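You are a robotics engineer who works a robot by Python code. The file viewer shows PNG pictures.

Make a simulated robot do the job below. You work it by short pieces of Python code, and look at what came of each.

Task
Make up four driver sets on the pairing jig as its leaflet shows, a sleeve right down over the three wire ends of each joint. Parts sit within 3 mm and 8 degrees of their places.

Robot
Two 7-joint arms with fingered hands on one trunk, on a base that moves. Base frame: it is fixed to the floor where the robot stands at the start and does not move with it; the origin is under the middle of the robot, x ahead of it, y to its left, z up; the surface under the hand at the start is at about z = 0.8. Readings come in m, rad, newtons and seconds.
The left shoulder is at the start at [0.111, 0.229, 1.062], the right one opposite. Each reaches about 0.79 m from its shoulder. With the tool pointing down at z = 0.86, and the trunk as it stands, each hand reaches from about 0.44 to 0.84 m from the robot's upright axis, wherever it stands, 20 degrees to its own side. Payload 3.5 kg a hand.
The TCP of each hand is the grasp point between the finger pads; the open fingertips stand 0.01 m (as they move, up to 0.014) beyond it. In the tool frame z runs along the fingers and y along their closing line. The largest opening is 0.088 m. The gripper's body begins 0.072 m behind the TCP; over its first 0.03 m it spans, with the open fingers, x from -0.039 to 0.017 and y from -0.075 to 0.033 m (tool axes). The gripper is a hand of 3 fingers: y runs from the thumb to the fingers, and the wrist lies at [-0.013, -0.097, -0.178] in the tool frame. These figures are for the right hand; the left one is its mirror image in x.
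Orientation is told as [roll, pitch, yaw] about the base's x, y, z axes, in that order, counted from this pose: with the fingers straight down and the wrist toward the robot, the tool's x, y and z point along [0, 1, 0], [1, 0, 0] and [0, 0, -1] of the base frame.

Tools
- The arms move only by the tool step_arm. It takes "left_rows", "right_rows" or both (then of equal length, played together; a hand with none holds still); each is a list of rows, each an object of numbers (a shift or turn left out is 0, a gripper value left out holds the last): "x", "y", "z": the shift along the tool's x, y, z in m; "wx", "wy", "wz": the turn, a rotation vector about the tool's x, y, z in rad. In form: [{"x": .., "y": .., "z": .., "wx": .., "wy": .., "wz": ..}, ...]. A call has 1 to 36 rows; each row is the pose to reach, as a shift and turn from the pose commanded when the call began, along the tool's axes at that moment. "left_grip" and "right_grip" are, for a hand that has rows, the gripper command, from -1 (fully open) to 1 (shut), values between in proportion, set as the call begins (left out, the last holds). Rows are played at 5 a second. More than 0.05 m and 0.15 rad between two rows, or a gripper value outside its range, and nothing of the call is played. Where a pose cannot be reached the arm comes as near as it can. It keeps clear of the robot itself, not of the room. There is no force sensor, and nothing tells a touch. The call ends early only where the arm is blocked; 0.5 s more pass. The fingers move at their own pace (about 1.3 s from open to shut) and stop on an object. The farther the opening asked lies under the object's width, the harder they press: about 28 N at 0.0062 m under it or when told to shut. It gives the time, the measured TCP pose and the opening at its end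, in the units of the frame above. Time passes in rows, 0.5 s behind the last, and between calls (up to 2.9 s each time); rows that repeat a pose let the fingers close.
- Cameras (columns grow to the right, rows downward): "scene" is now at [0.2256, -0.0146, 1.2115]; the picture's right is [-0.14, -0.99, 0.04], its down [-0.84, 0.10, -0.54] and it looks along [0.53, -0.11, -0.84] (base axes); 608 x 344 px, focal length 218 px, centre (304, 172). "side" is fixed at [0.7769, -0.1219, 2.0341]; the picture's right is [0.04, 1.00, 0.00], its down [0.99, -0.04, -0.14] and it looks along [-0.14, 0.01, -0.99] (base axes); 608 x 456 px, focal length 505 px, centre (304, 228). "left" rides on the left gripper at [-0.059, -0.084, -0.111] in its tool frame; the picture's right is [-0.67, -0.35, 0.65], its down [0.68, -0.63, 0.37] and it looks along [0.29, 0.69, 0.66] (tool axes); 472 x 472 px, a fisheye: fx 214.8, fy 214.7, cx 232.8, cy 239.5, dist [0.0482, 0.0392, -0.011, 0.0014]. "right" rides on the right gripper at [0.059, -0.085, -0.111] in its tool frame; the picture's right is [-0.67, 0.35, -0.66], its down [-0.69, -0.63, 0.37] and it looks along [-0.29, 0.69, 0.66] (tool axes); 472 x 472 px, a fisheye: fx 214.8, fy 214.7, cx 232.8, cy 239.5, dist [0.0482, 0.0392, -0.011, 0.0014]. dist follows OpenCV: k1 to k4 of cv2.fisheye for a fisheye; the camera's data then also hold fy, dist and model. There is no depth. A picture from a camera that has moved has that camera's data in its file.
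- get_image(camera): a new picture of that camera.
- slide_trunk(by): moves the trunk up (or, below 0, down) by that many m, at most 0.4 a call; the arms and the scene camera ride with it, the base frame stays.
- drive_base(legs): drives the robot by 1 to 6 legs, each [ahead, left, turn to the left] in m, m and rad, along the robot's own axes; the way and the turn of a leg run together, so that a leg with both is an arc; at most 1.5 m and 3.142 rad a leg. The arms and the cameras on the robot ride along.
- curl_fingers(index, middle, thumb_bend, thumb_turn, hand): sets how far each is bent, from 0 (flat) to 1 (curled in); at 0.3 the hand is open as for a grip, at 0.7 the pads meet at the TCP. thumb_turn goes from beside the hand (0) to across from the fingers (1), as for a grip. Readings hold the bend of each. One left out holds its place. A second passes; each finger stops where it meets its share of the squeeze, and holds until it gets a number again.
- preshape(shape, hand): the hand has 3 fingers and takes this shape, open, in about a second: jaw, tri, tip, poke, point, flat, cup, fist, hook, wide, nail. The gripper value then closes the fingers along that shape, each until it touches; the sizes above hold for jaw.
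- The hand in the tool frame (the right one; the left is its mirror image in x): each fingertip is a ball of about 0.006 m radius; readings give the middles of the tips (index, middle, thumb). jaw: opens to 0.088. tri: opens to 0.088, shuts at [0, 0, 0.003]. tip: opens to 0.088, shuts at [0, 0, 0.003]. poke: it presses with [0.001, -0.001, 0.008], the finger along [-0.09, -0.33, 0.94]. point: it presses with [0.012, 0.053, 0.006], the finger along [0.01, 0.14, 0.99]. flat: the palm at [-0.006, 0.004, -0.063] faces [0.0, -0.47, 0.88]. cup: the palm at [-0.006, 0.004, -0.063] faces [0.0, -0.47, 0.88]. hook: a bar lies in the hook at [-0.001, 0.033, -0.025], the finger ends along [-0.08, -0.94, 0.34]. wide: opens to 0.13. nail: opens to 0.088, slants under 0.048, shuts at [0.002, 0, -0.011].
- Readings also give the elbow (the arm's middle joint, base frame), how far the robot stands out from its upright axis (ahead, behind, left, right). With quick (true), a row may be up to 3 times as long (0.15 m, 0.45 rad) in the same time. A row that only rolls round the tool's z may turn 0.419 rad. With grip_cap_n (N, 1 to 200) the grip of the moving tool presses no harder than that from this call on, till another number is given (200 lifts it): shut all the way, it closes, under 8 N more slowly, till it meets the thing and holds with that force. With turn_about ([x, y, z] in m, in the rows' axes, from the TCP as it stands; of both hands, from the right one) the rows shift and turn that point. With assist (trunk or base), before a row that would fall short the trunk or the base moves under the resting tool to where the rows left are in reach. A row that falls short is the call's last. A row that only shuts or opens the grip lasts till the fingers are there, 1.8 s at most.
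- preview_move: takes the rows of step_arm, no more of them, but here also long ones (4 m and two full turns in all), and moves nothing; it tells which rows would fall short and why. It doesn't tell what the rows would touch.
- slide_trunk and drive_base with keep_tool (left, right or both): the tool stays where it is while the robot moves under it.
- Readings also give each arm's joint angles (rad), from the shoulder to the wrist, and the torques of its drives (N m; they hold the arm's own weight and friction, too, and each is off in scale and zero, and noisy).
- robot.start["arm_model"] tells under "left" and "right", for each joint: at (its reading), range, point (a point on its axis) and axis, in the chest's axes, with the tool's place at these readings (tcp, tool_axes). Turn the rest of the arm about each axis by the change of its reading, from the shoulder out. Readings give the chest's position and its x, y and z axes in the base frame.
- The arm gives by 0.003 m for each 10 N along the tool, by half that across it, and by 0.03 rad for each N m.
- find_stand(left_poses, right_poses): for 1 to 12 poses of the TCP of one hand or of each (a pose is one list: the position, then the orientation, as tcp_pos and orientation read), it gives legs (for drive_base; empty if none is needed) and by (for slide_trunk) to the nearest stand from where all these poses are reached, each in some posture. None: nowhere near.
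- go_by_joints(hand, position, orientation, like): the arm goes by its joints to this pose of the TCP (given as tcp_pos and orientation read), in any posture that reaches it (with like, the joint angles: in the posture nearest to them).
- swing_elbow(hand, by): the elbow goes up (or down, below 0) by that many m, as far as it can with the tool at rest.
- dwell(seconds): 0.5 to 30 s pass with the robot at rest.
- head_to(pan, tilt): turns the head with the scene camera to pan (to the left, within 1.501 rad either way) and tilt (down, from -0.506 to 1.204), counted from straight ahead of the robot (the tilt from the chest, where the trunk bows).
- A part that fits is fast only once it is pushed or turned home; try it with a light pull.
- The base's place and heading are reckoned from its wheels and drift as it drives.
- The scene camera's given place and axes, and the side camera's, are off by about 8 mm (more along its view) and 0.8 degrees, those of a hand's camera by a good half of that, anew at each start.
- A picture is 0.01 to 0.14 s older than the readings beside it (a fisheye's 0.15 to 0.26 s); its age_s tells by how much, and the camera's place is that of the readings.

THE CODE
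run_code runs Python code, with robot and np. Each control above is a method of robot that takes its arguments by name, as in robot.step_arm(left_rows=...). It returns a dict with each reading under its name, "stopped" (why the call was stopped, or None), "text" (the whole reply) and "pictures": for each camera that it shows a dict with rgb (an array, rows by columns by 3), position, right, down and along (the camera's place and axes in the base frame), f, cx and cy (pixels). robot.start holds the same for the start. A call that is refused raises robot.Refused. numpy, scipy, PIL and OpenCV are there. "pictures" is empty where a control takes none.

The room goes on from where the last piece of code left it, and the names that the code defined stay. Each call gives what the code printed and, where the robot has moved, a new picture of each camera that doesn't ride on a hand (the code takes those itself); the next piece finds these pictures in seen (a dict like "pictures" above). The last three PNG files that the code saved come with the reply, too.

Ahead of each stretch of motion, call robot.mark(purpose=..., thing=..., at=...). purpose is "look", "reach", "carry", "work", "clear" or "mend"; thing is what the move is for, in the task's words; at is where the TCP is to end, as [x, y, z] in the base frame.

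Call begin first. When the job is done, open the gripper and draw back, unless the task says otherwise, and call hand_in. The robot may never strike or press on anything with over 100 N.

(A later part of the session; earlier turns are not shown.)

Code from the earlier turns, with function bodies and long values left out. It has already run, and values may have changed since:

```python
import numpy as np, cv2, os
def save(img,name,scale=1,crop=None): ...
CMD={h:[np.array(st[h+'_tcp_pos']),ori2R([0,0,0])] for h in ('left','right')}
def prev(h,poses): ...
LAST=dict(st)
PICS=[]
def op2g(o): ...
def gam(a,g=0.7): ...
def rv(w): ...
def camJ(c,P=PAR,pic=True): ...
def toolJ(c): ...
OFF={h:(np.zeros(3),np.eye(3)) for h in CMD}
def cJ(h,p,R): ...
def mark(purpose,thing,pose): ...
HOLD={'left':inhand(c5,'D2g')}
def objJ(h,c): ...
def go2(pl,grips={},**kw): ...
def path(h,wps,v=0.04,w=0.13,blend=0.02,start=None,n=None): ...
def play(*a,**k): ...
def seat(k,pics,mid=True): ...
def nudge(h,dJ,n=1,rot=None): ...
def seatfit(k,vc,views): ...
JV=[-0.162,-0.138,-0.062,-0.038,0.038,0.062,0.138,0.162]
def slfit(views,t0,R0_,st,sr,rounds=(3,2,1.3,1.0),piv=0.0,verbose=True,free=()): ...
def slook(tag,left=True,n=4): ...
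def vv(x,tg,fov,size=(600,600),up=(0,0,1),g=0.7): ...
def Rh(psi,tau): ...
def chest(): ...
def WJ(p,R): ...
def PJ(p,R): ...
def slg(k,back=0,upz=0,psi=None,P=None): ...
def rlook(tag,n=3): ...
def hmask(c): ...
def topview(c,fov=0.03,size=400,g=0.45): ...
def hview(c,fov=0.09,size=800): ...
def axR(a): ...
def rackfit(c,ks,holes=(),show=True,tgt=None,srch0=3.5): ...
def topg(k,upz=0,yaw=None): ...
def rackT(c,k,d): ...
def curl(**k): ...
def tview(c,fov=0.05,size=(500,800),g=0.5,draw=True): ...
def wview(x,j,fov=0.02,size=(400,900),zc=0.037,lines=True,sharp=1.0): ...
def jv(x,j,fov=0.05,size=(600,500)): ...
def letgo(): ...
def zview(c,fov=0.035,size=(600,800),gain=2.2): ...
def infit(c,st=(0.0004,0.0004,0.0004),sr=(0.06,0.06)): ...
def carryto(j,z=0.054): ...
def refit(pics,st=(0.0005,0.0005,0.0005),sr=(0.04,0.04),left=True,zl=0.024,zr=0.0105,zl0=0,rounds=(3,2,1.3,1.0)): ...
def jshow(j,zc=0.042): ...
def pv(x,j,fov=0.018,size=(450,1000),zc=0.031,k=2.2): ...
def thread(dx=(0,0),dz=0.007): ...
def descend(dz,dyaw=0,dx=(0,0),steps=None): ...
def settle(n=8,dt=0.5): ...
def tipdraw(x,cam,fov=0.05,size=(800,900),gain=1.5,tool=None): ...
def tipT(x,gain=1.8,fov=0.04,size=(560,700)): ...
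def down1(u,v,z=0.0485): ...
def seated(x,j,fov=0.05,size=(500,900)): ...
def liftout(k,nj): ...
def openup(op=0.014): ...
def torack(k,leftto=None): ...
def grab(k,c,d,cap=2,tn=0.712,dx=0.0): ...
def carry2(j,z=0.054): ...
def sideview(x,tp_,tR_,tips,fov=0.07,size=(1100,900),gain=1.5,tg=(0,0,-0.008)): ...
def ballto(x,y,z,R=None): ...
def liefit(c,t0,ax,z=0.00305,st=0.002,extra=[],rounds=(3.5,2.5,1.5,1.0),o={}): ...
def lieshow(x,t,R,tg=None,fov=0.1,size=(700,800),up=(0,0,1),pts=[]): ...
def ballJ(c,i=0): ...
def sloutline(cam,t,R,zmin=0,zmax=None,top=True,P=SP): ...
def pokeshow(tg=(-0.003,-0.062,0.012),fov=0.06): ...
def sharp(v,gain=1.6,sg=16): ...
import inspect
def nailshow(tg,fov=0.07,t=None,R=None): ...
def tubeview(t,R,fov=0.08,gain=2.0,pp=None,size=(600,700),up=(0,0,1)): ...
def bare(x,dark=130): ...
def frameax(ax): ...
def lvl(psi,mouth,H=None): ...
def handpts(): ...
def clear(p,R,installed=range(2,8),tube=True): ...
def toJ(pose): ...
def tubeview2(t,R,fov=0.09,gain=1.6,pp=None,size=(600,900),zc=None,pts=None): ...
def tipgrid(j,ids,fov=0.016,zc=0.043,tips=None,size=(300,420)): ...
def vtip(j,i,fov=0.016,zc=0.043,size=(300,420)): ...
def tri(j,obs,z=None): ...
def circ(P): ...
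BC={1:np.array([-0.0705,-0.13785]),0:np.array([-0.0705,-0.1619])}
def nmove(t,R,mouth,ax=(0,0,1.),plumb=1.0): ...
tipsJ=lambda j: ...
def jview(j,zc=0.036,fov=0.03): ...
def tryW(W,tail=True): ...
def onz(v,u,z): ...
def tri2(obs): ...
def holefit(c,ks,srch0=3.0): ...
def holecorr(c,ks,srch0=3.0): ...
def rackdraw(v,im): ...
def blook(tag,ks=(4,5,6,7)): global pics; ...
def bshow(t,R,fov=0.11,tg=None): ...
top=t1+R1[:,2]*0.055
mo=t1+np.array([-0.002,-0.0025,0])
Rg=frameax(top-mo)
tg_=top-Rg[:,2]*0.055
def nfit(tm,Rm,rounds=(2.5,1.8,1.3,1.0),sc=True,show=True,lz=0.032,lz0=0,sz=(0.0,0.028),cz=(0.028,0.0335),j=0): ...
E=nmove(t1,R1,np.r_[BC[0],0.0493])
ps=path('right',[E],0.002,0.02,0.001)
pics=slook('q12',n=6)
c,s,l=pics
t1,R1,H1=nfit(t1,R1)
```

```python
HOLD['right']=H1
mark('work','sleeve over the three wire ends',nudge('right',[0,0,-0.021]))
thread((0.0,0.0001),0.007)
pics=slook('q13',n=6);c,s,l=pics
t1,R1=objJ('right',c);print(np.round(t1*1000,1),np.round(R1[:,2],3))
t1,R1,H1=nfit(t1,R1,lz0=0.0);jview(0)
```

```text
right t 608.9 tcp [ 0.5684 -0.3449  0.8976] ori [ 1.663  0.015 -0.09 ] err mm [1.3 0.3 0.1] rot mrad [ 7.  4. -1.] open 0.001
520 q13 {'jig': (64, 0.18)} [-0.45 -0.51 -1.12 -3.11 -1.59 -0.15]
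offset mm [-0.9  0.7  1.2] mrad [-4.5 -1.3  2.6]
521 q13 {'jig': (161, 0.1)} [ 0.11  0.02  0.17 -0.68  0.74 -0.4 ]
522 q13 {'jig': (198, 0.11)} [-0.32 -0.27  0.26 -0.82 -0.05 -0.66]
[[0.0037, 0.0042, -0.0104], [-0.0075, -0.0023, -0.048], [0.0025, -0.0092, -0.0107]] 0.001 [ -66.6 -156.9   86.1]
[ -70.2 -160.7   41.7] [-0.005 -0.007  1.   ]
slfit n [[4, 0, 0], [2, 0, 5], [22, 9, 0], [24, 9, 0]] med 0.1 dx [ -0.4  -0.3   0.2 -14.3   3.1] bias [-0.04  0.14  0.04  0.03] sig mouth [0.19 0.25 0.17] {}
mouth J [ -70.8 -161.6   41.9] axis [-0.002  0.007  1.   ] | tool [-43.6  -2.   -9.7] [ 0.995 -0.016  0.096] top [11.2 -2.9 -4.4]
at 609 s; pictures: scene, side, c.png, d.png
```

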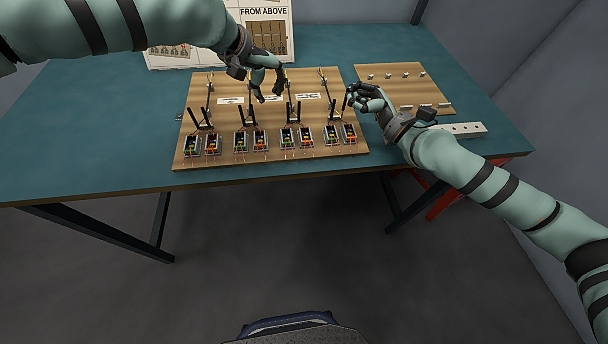

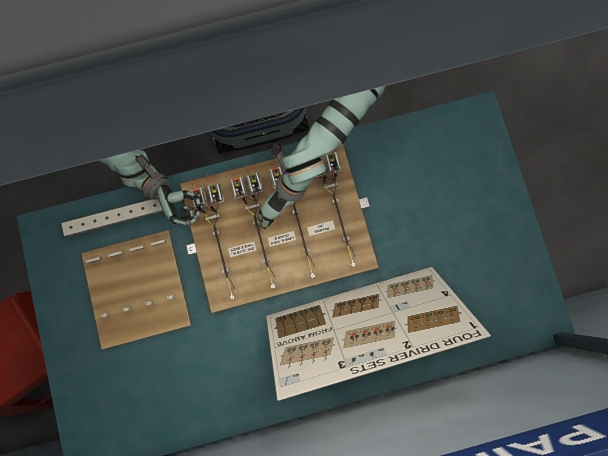

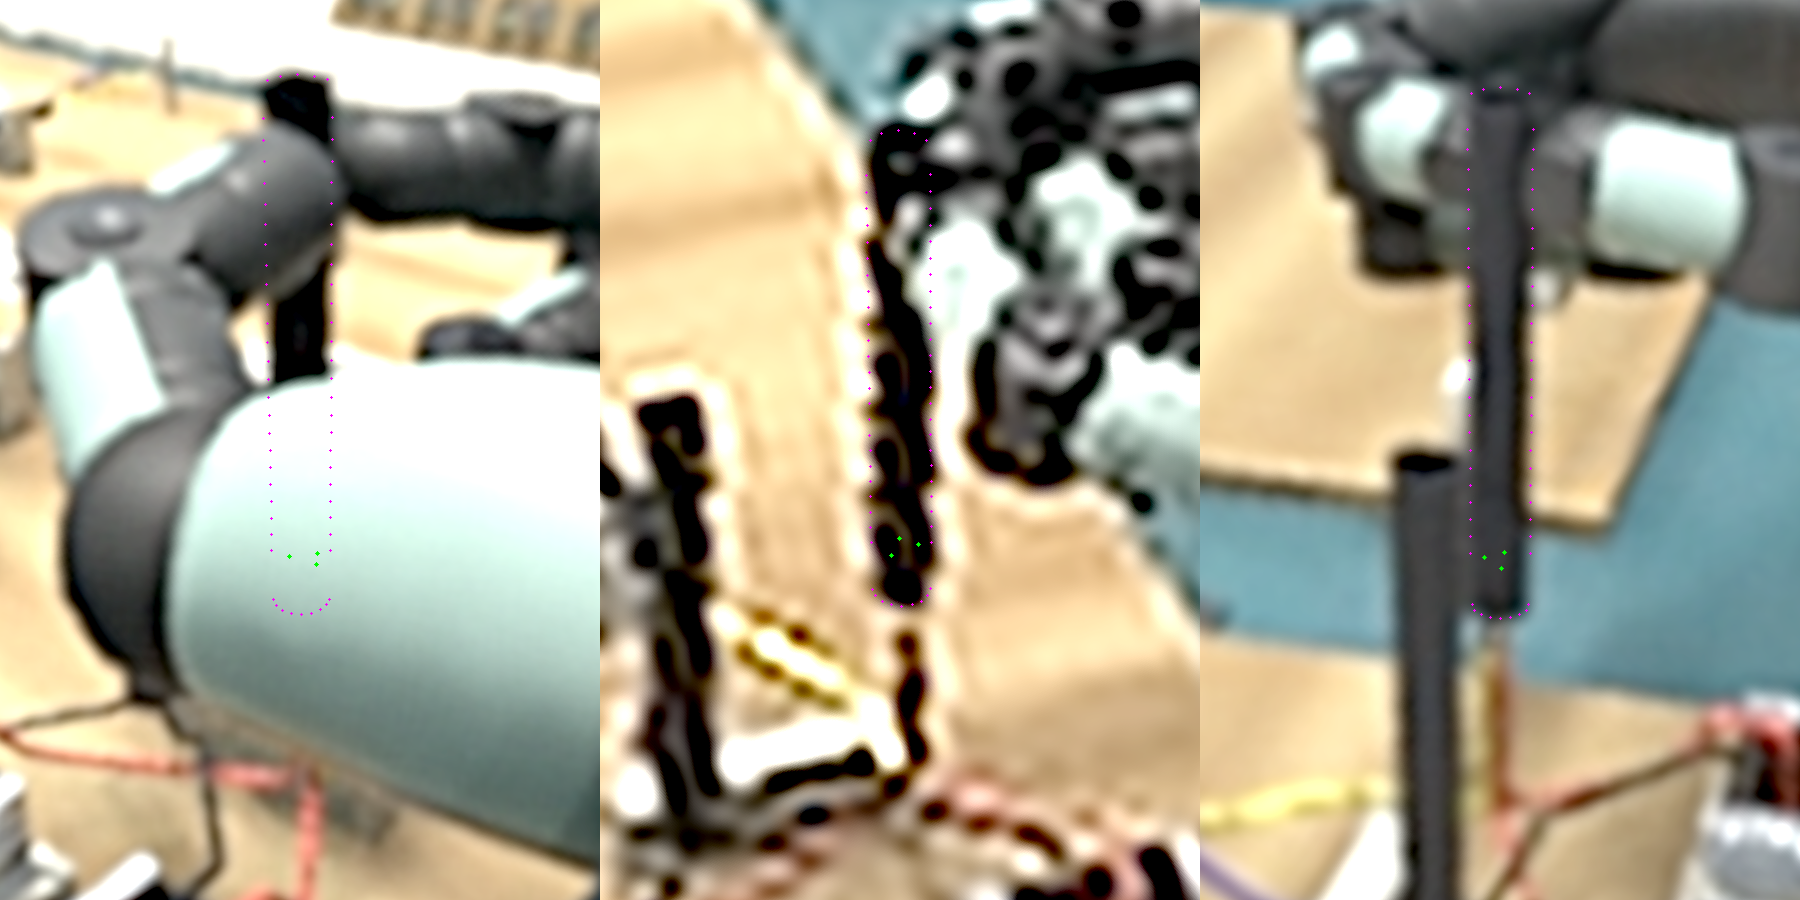

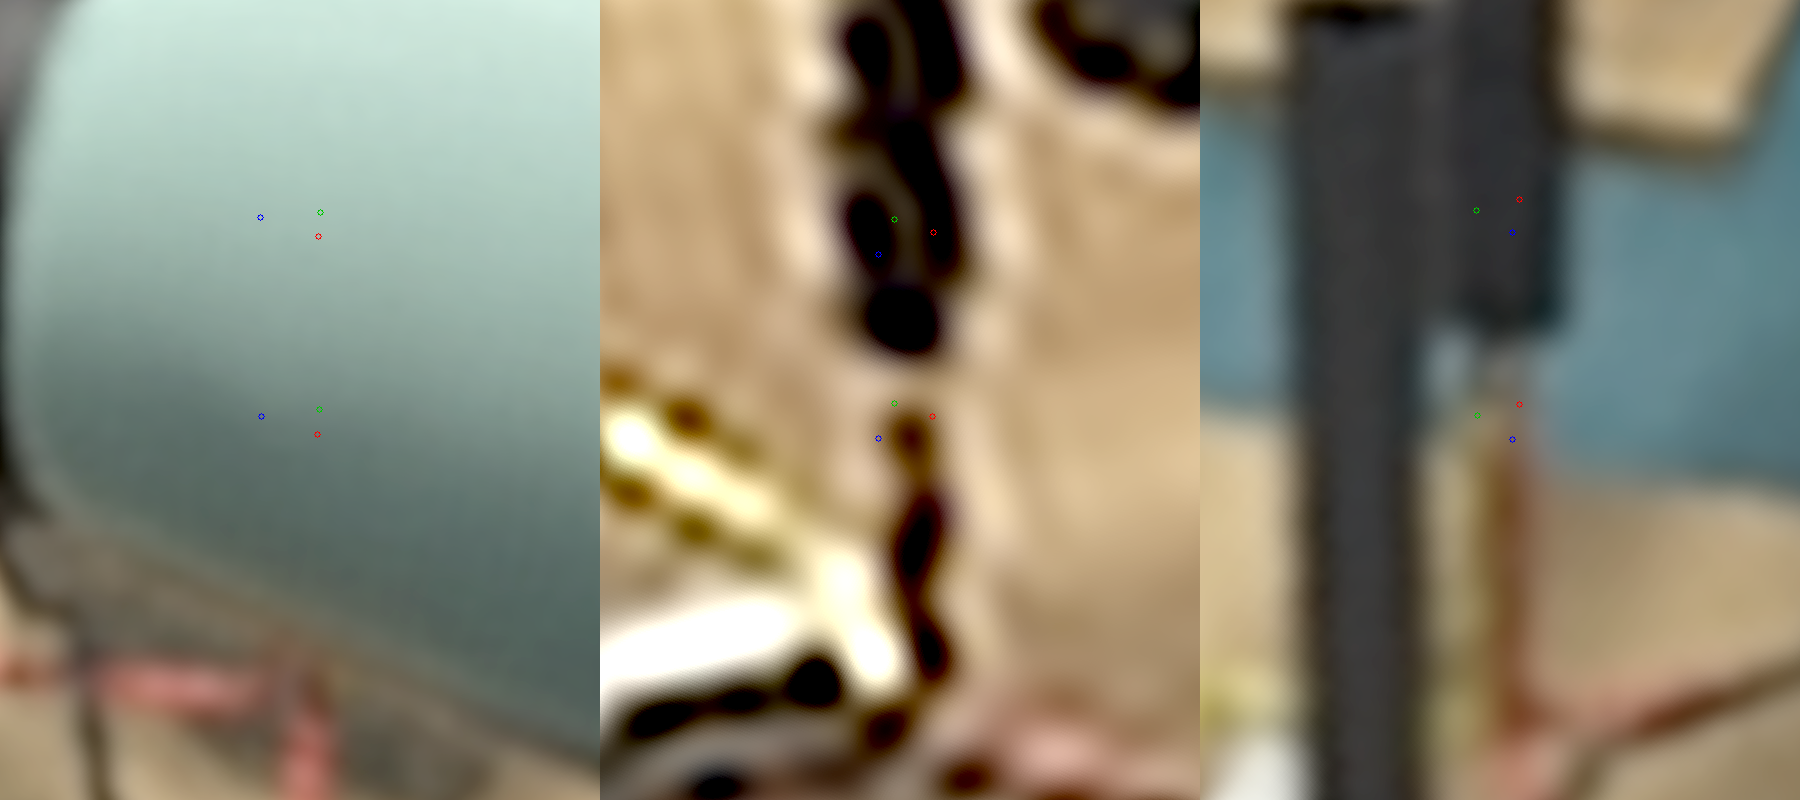

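```python
ps=[nudge('right',[0.0003,-0.0004,-z]) for z in (0.002,0.005,0.008,0.011,0.013)]
mark('work','sleeve over the three wire ends',ps[-1])
r=play({'right':ps},{})
print(LAST['right_joint torques'])
pics=slook('q14',n=6);c,s,l=pics
t1,R1=objJ('right',c);print(np.round(t1*1000,1),np.round(R1[:,2],3))
t1,R1,H1=nfit(t1,R1,lz0=0.0);jview(0,0.03,0.04)
```

```text
right t 610.7 tcp [ 0.5678 -0.3458  0.8846] ori [ 1.663  0.013 -0.092] err mm [ 0.3 -0.3  0.1] rot mrad [ 7.  2. -3.] open 0.0015
[11.08, 9.71, 6.07, 3.36, -0.06, 0.2, 0.0]
523 q14 {'jig': (71, 0.25)} [-0.09  1.04 -1.46  4.4   4.2  -1.19]
offset mm [ 0.  -1.3  0.8] mrad [-11.6  -6.5   3.6]
524 q14 {'jig': (160, 0.1)} [ 0.17  0.    0.16 -0.79  0.73 -0.34]
525 q14 {'jig': (196, 0.1)} [-0.33 -0.27  0.23 -0.45 -0.33 -0.62]
[[0.0023, 0.0048, -0.0112], [-0.0075, -0.0023, -0.048], [0.0032, -0.0088, -0.012]] 0.0015 [ -66.9 -155.2   73.5]
[ -70.6 -158.6   29.1] [-0.002 -0.015  1.   ]
slfit n [[0, 0, 0], [2, 0, 4], [19, 9, 0], [20, 8, 0]] med 0.17 dx [ -0.8  -1.3  -0.1 -83.3 -28.5] bias [ 0.    0.06 -0.06  0.04] sig mouth [0.25 0.32 0.18] {}
mouth J [ -70.1 -163.7   29.1] axis [-0.03   0.068  0.997] | tool [-43.3   0.3 -13.3] [ 0.986 -0.067  0.152] top [10.9 -3.4 -4.9]
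at 611 s; pictures: scene, side, c.png, d.png
```

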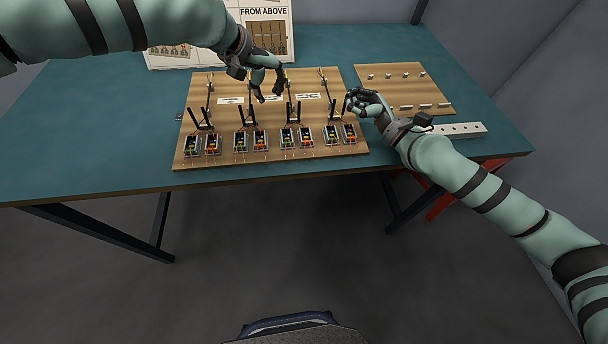

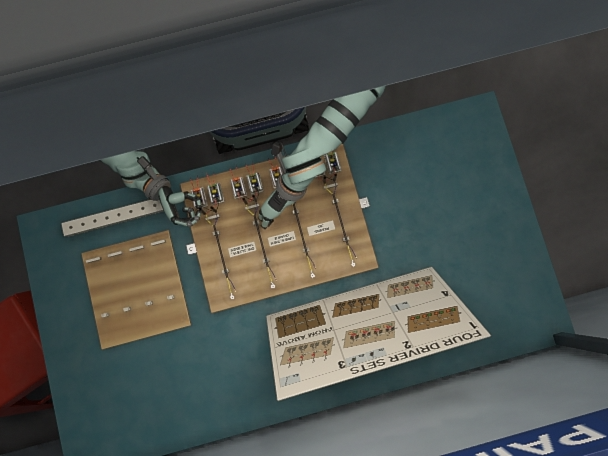

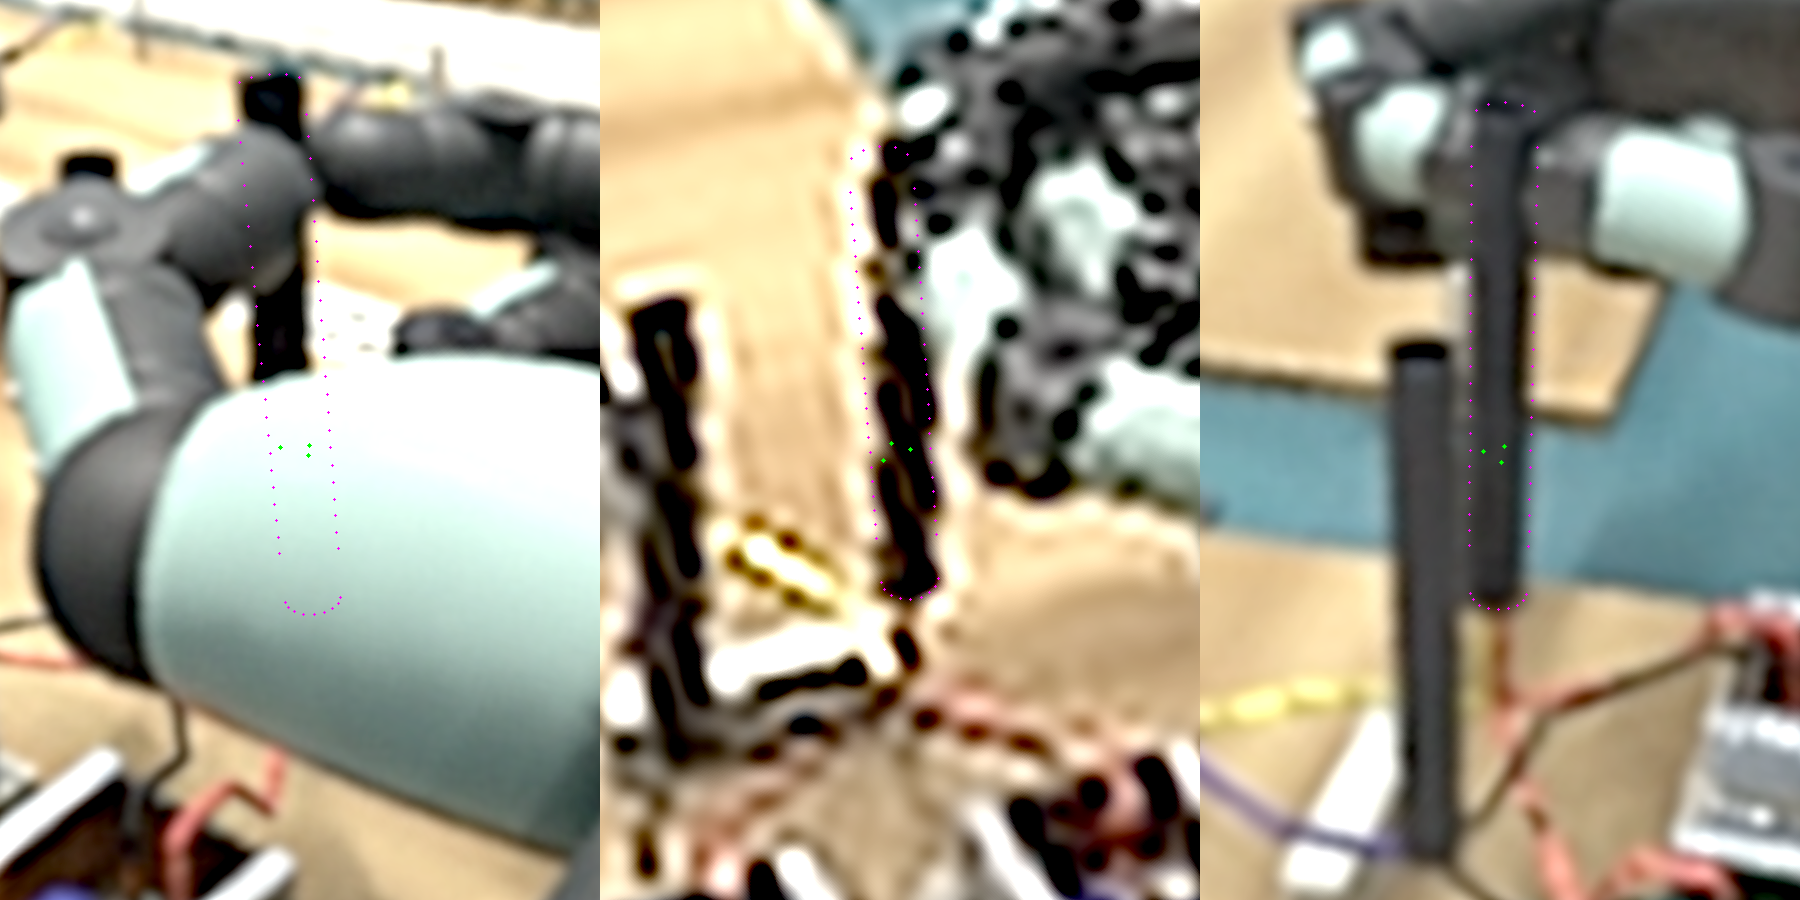

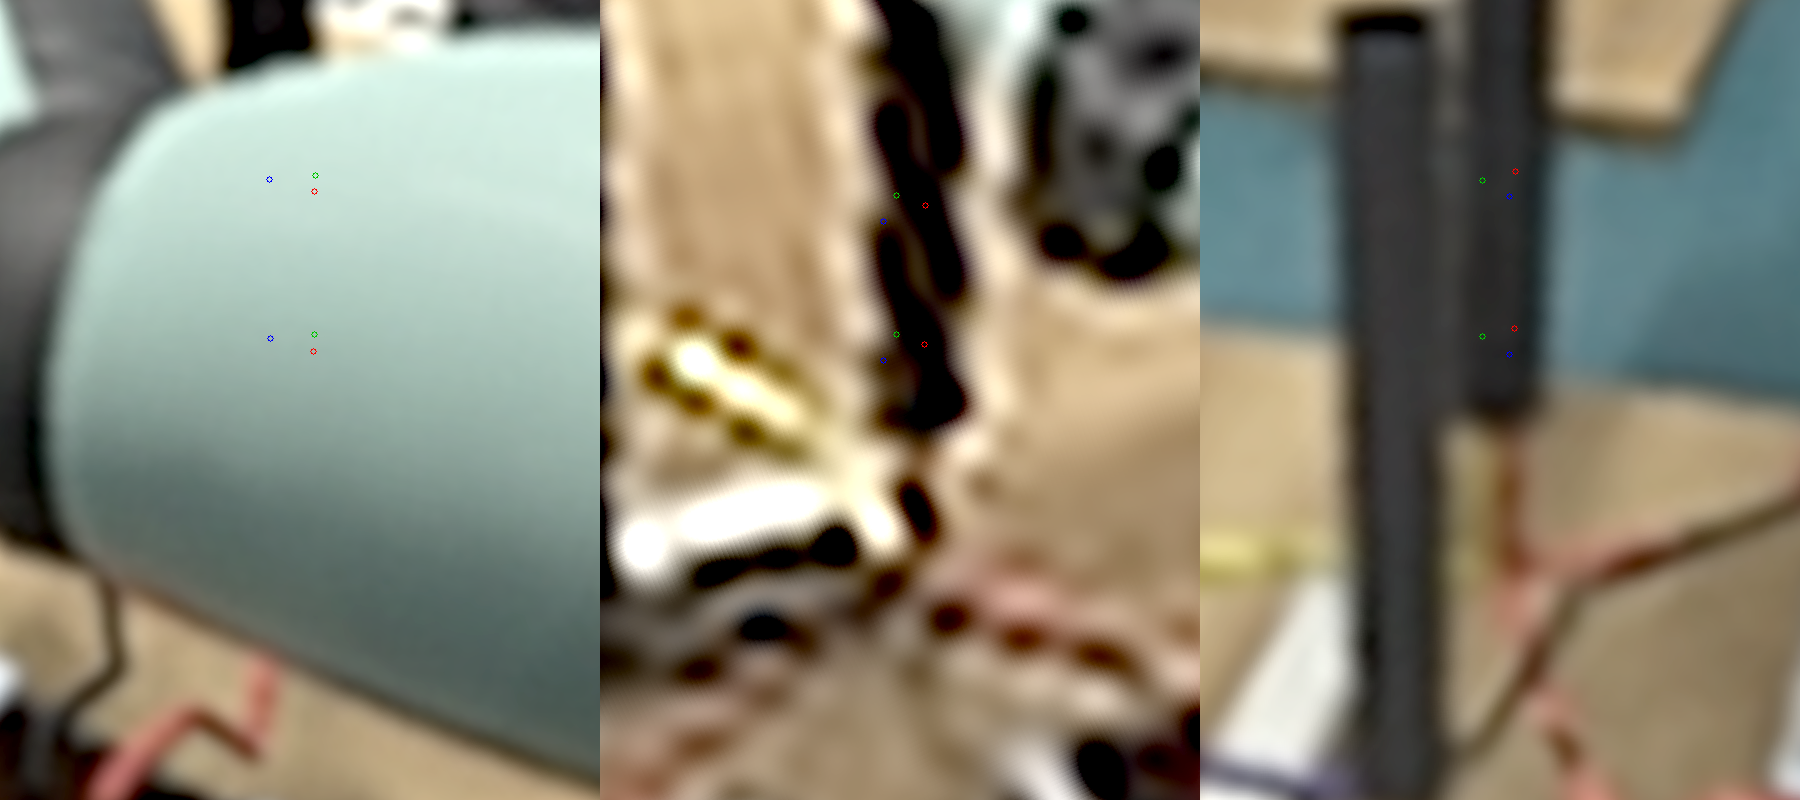

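```python
c,s,l=pics;lb,sb=bare(l,110),bare(s,110)
t2,R2=slfit([(lb,camJ(l),dict(zmax=0.034)),(sb,camJ(s),dict(zmax=0.03))],np.array([-0.0702,-0.163,0.029]),frameax([-0.01,0.01,1]),(0.002,0.002,0.002),(0.08,0.08),rounds=(2,1.5,1.2,1.0),piv=0.02)
print(np.round(t2*1000,1),np.round(R2[:,2],3))
ims=[]
for x in (PICS[522],l,PICS[521],s):
    v=vv(x,(-0.0702,-0.162,0.04),0.024,(450,900),g=0.5);ims.append(v['im'])
save(np.hstack(ims),'d.png')
# the tube in the hand camera, before and after
ims=[]
for x in (PICS[517],PICS[520],c):
    a=np.clip(x['avg'],0,255).astype(np.uint8)[255:335,185:265];ims.append(cv2.resize(gam(a,0.6),None,fx=7,fy=7,interpolation=cv2.INTER_CUBIC))
save(np.hstack(ims),'c.png')
```

```text
slfit n [[21, 9, 0], [26, 9, 0]] med 0.12 dx [ -0.   -0.3  -0.7 -16.  -19.1] bias [-0.04  0.01] sig mouth [0.29 0.45 0.36] {}
[ -69.9 -163.6   28.3] [-0.029  0.026  0.999]
at 611 s; pictures: d.png, c.png
```

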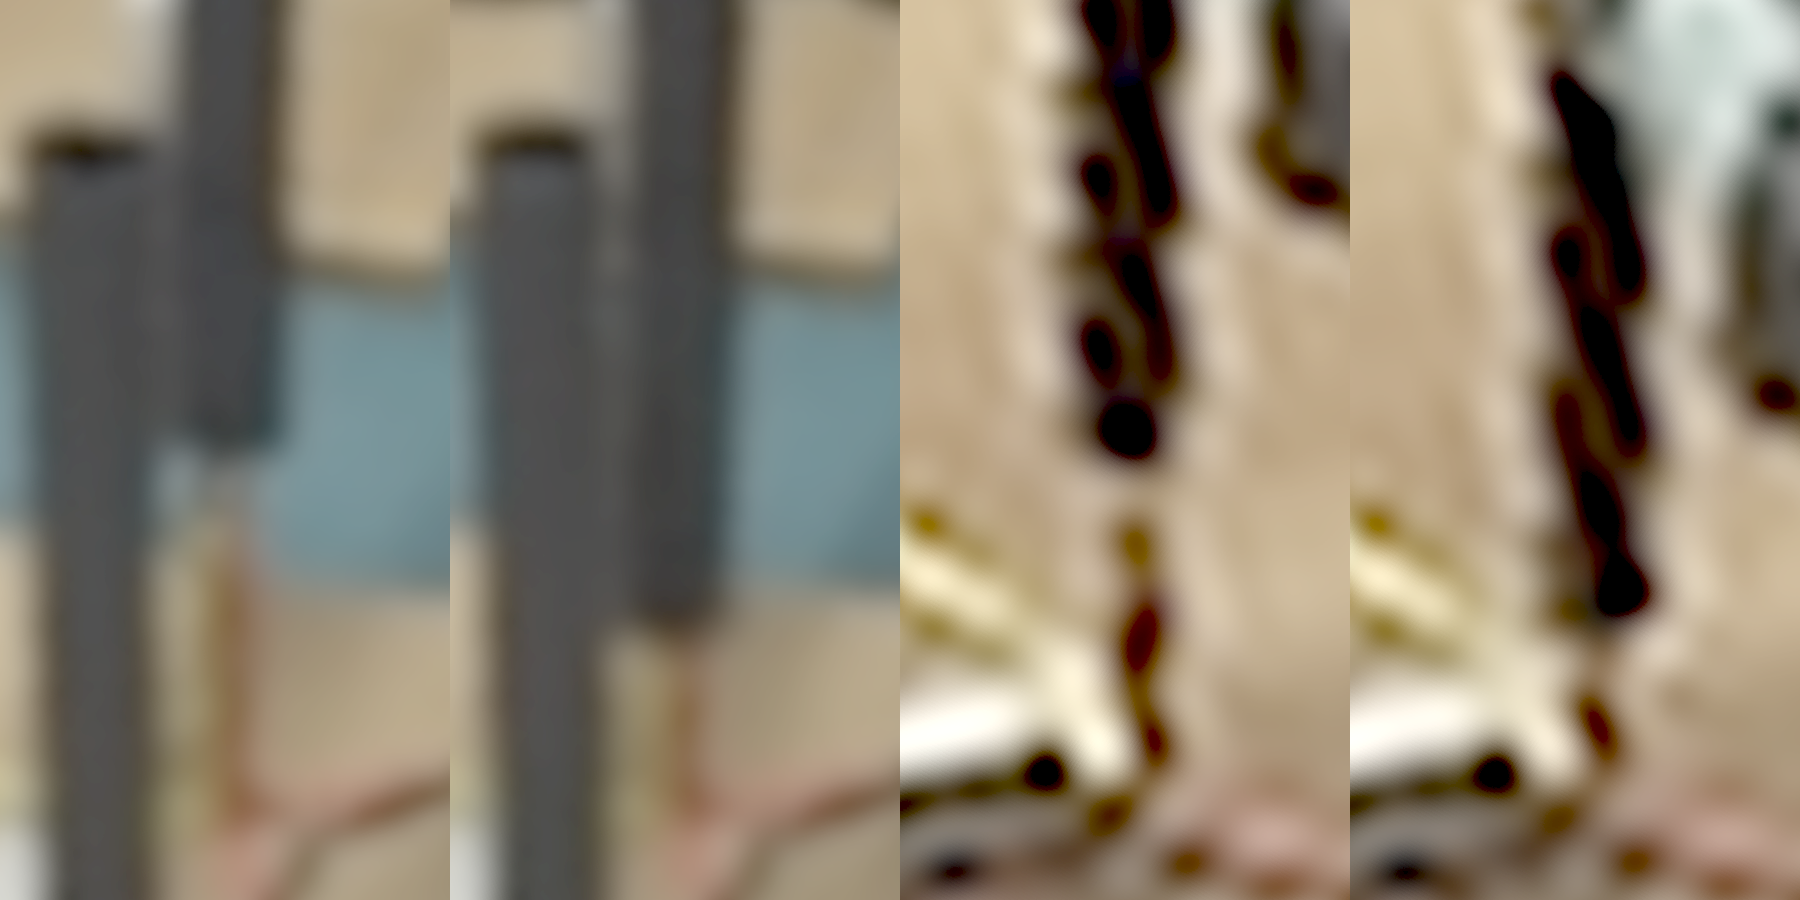

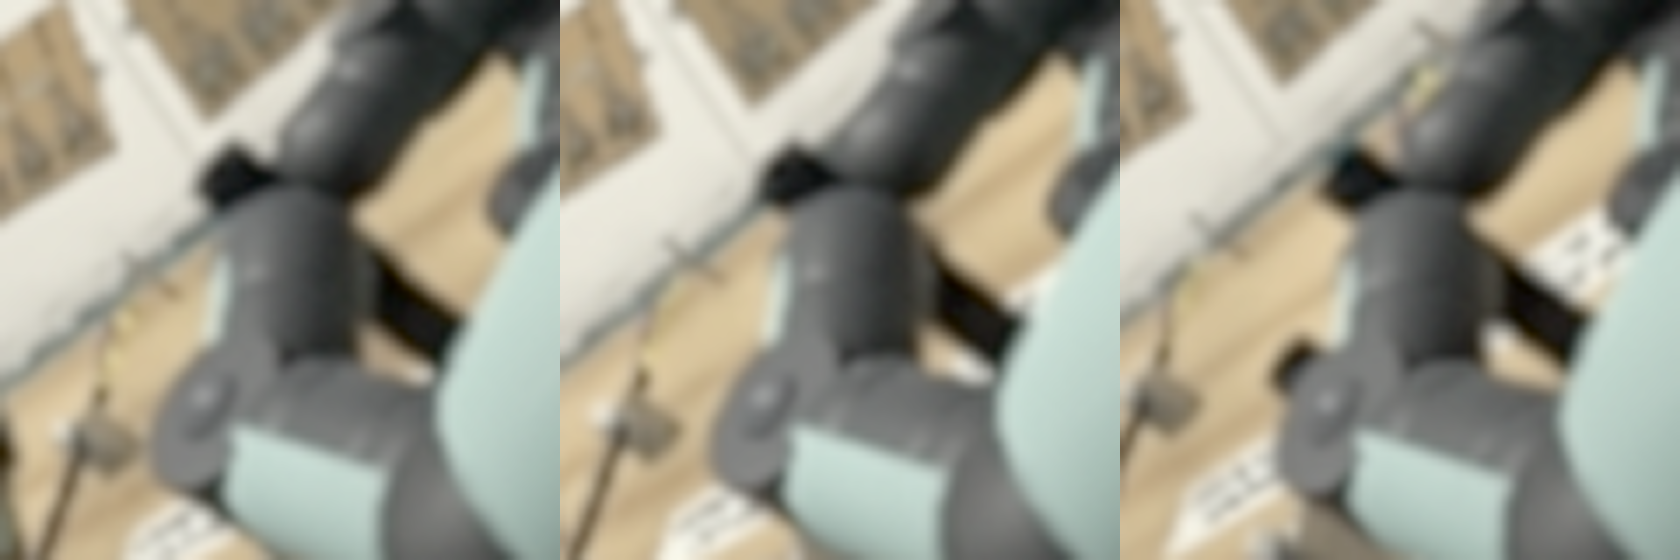

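```python
mark('clear','sleeve over the three wire ends',CMD['right'])
r=play({'right':[CMD['right']]},{'right':op2g(0.017)})
OF0=OFF['right']
pics=slook('q15',n=6);c,s,l=pics
tubeview2(np.array([-0.0702,-0.162,0.0154]),np.eye(3),fov=0.06)
```

```text
right t 612.7 tcp [ 0.5678 -0.3457  0.8847] ori [ 1.664  0.013 -0.09 ] err mm [ 0.3 -0.2  0.2] rot mrad [ 8.  2. -1.] open 0.0168
526 q15 {'jig': (66, 0.2)} [-0.04  0.81 -1.37  3.49  3.27 -1.23]
offset mm [ 0.  -0.9  0.7] mrad [-10.6  -5.6   3.7]
527 q15 {'jig': (160, 0.1)} [ 0.15 -0.02  0.19 -0.82  0.75 -0.36]
528 q15 {'jig': (200, 0.12)} [-0.32 -0.25  0.23 -0.83 -0.12 -0.78]
[[0.0017, 0.0137, -0.0096], [-0.0071, -0.003, -0.0398], [0.0015, -0.0151, -0.0123]] 0.0171 [ -66.9 -155.5   73.6]
at 613 s; pictures: scene, side, c.png
```

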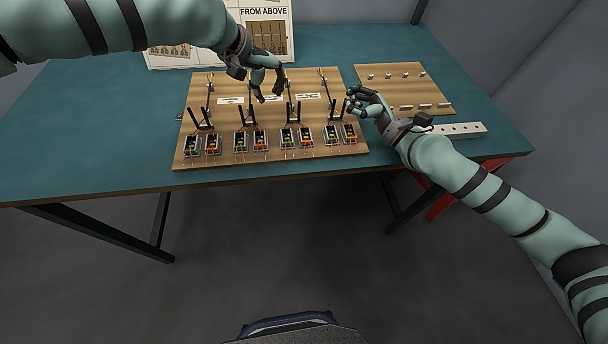

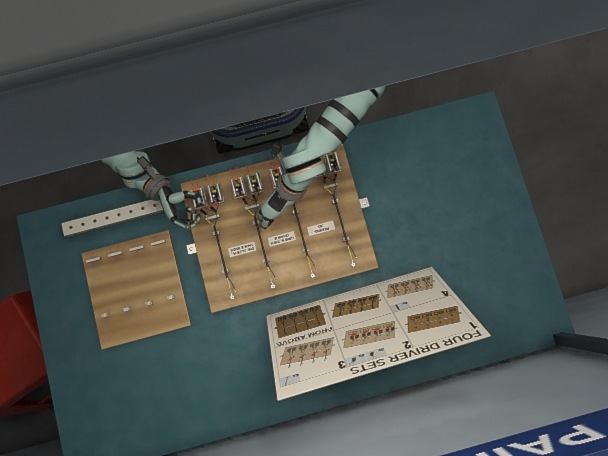

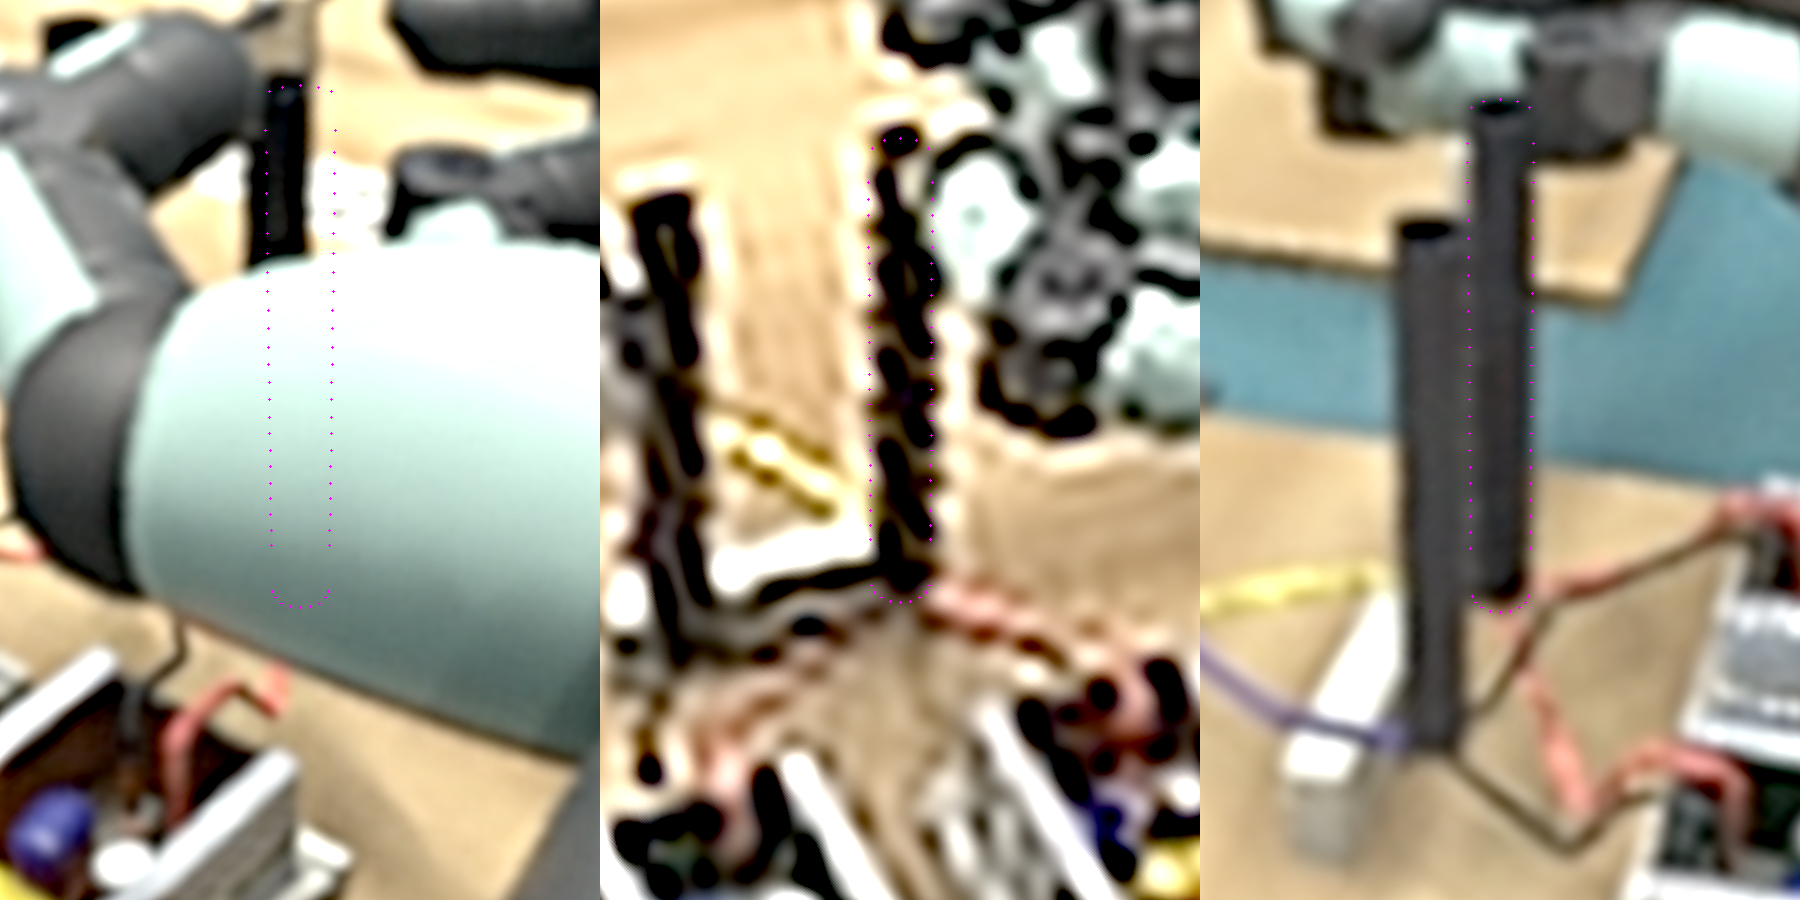

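```python
OFF['right']=(np.array([-0.8,1.4,0.7])/1000,rv([-0.003,-0.002,0.004]))
p0,R0=toJ(CMD['right']);print(np.round(p0*1000))
RE=Rh(62,8);E=cJ('right',[-0.082,-0.262,0.125],RE)
ps=[cJ('right',p0+[-0.0005,-0.0015,0.006],R0)];ps+=path('right',[cJ('right',p0+[-0.002,-0.007,0.02],R0),E],0.016,0.08,0.008,start=ps[0])
print(len(ps),[clear(*toJ(P),installed=range(8),tube=False)['sleeve'] for P in ps])
mark('clear','finished driver sets',E)
r=go2({'right':ps},{'right':-1.0},grip_cap_n=200)
pics=slook('f1',n=8);c,s,l=pics
ims=[]
for x in (c,l):
    for j in (1,0): ims.append(seated(x,j,fov=0.04,size=(450,900)))
save(np.hstack(ims),'c.png');save(np.hstack([c['rgb'],l['rgb']]),'d.png')
```

```text
[ -67. -158.   74.]
10 [3, 10, 24, 38, 52, 67, 82, 97, 108, 113]
right t 615.5 tcp [ 0.5753 -0.4485  0.9361] ori [ 1.434 -0.006 -0.263] err mm [0.4 1.9 0.2] rot mrad [ 4. -5.  4.] open 0.0826
529 f1 {'jig': (121, 0.16)} [ 0.22 -0.91 -0.97 -3.42  0.85 -2.04]
offset mm [-1.  -0.2  0.5] mrad [-0.5  3.1 -0.5]
530 f1 {'jig': (164, 0.09)} [ 0.16  0.03  0.22 -0.87  0.76 -0.4 ]
531 f1 {'jig': (198, 0.12)} [-0.25 -0.19  0.08 -0.78 -0.   -0.76]
[[0.0, 0.0495, 0.0019], [-0.0071, -0.003, -0.0398], [-0.0001, -0.0506, 0.0015]] 0.0826 [ -81.5 -260.5  125.2]
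at 616 s; pictures: scene, side, c.png, d.png
```

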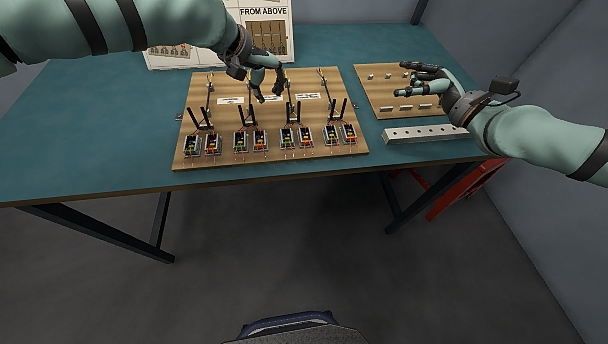

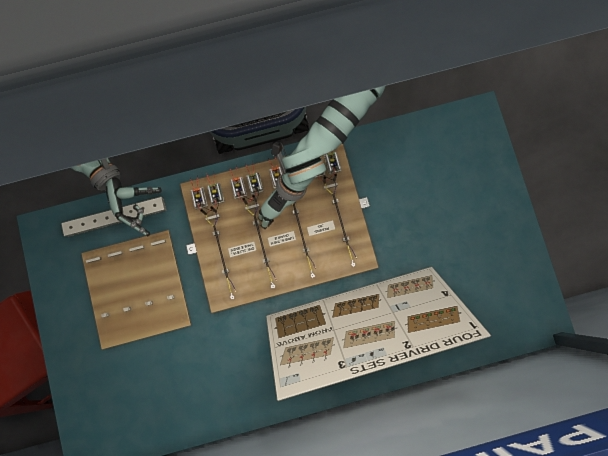

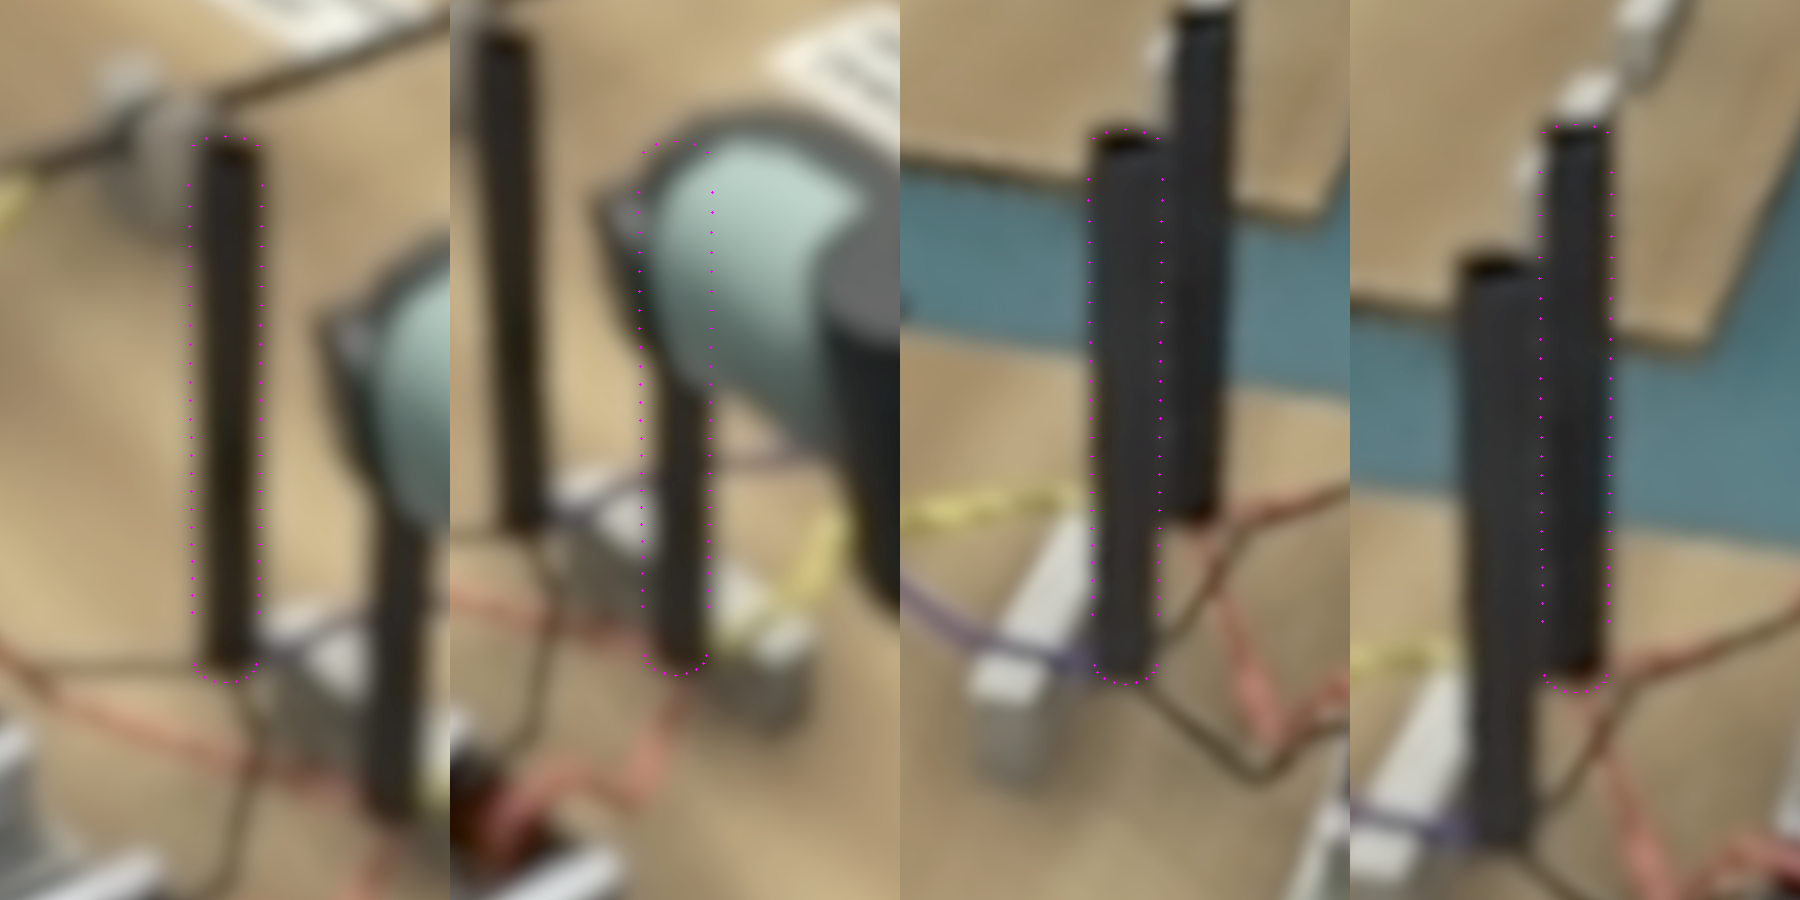

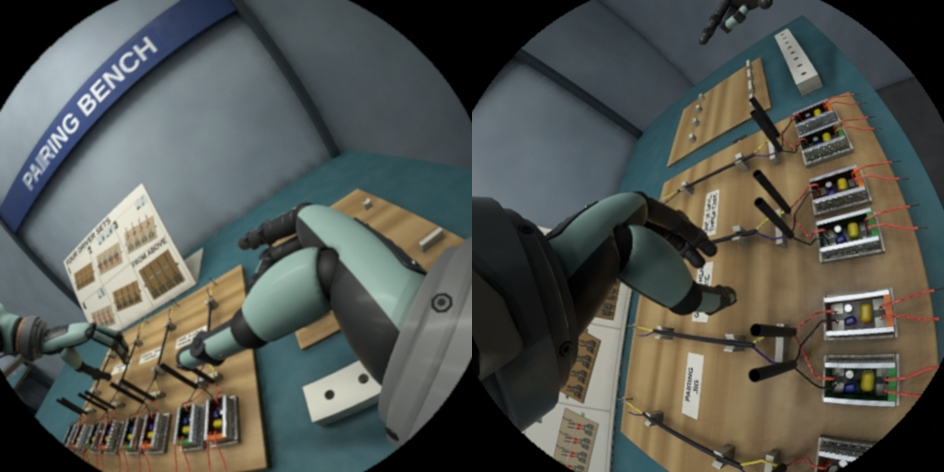

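```python
c,s,l=pics
for j in range(8):
    V=[(bare(l,110),camJ(l),{}),(bare(s,110),camJ(s),{})]
    if j in (1,2,3): V.append((bare(c,110),camJ(c),{}))
    if j==0: V.append((bare(c,110),camJ(c),dict(zmax=0.025)))
    t,R=slfit(V,np.array([-0.0703,JV[j],0.0156]),np.eye(3),(0.0006,0.0006,0.002),(0.015,0.015),rounds=(1.5,1.2,1.0),verbose=False)
    print(j,np.round(t*1000,1),np.round(R[:,2],3))
ims=[seated(l,j,fov=0.045,size=(400,560)) for j in range(8)]
save(np.vstack([np.hstack(ims[:4]),np.hstack(ims[4:])]),'c.png')
save(vv(s,(-0.02,0,0.01),0.50,(1600,1000),up=(1,0,0),g=0.8)['im'],'d.png')
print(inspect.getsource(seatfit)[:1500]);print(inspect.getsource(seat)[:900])
```

```text
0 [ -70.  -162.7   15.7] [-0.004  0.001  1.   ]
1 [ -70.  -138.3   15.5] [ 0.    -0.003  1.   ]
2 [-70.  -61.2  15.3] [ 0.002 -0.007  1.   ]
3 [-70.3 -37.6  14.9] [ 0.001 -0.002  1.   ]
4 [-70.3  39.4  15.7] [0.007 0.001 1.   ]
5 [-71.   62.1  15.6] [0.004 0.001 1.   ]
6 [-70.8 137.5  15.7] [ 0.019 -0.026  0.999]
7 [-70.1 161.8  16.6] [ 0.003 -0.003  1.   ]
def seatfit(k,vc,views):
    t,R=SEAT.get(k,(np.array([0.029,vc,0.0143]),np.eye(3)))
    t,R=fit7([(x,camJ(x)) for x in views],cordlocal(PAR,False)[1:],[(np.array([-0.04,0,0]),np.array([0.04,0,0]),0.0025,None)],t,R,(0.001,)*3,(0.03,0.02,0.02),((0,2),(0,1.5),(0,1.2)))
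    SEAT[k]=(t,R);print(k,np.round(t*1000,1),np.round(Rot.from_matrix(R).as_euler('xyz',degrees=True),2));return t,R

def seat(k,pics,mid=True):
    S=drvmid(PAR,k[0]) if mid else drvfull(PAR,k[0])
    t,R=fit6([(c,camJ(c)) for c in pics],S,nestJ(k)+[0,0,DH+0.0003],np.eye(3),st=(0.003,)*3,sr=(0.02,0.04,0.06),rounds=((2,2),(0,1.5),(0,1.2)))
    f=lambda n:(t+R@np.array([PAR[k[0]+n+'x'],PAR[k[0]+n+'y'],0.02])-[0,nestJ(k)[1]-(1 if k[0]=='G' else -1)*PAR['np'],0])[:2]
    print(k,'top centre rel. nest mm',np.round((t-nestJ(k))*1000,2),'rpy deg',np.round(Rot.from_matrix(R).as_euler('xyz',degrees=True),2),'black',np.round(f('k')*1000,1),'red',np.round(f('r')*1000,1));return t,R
at 616 s; pictures: c.png, d.png
```

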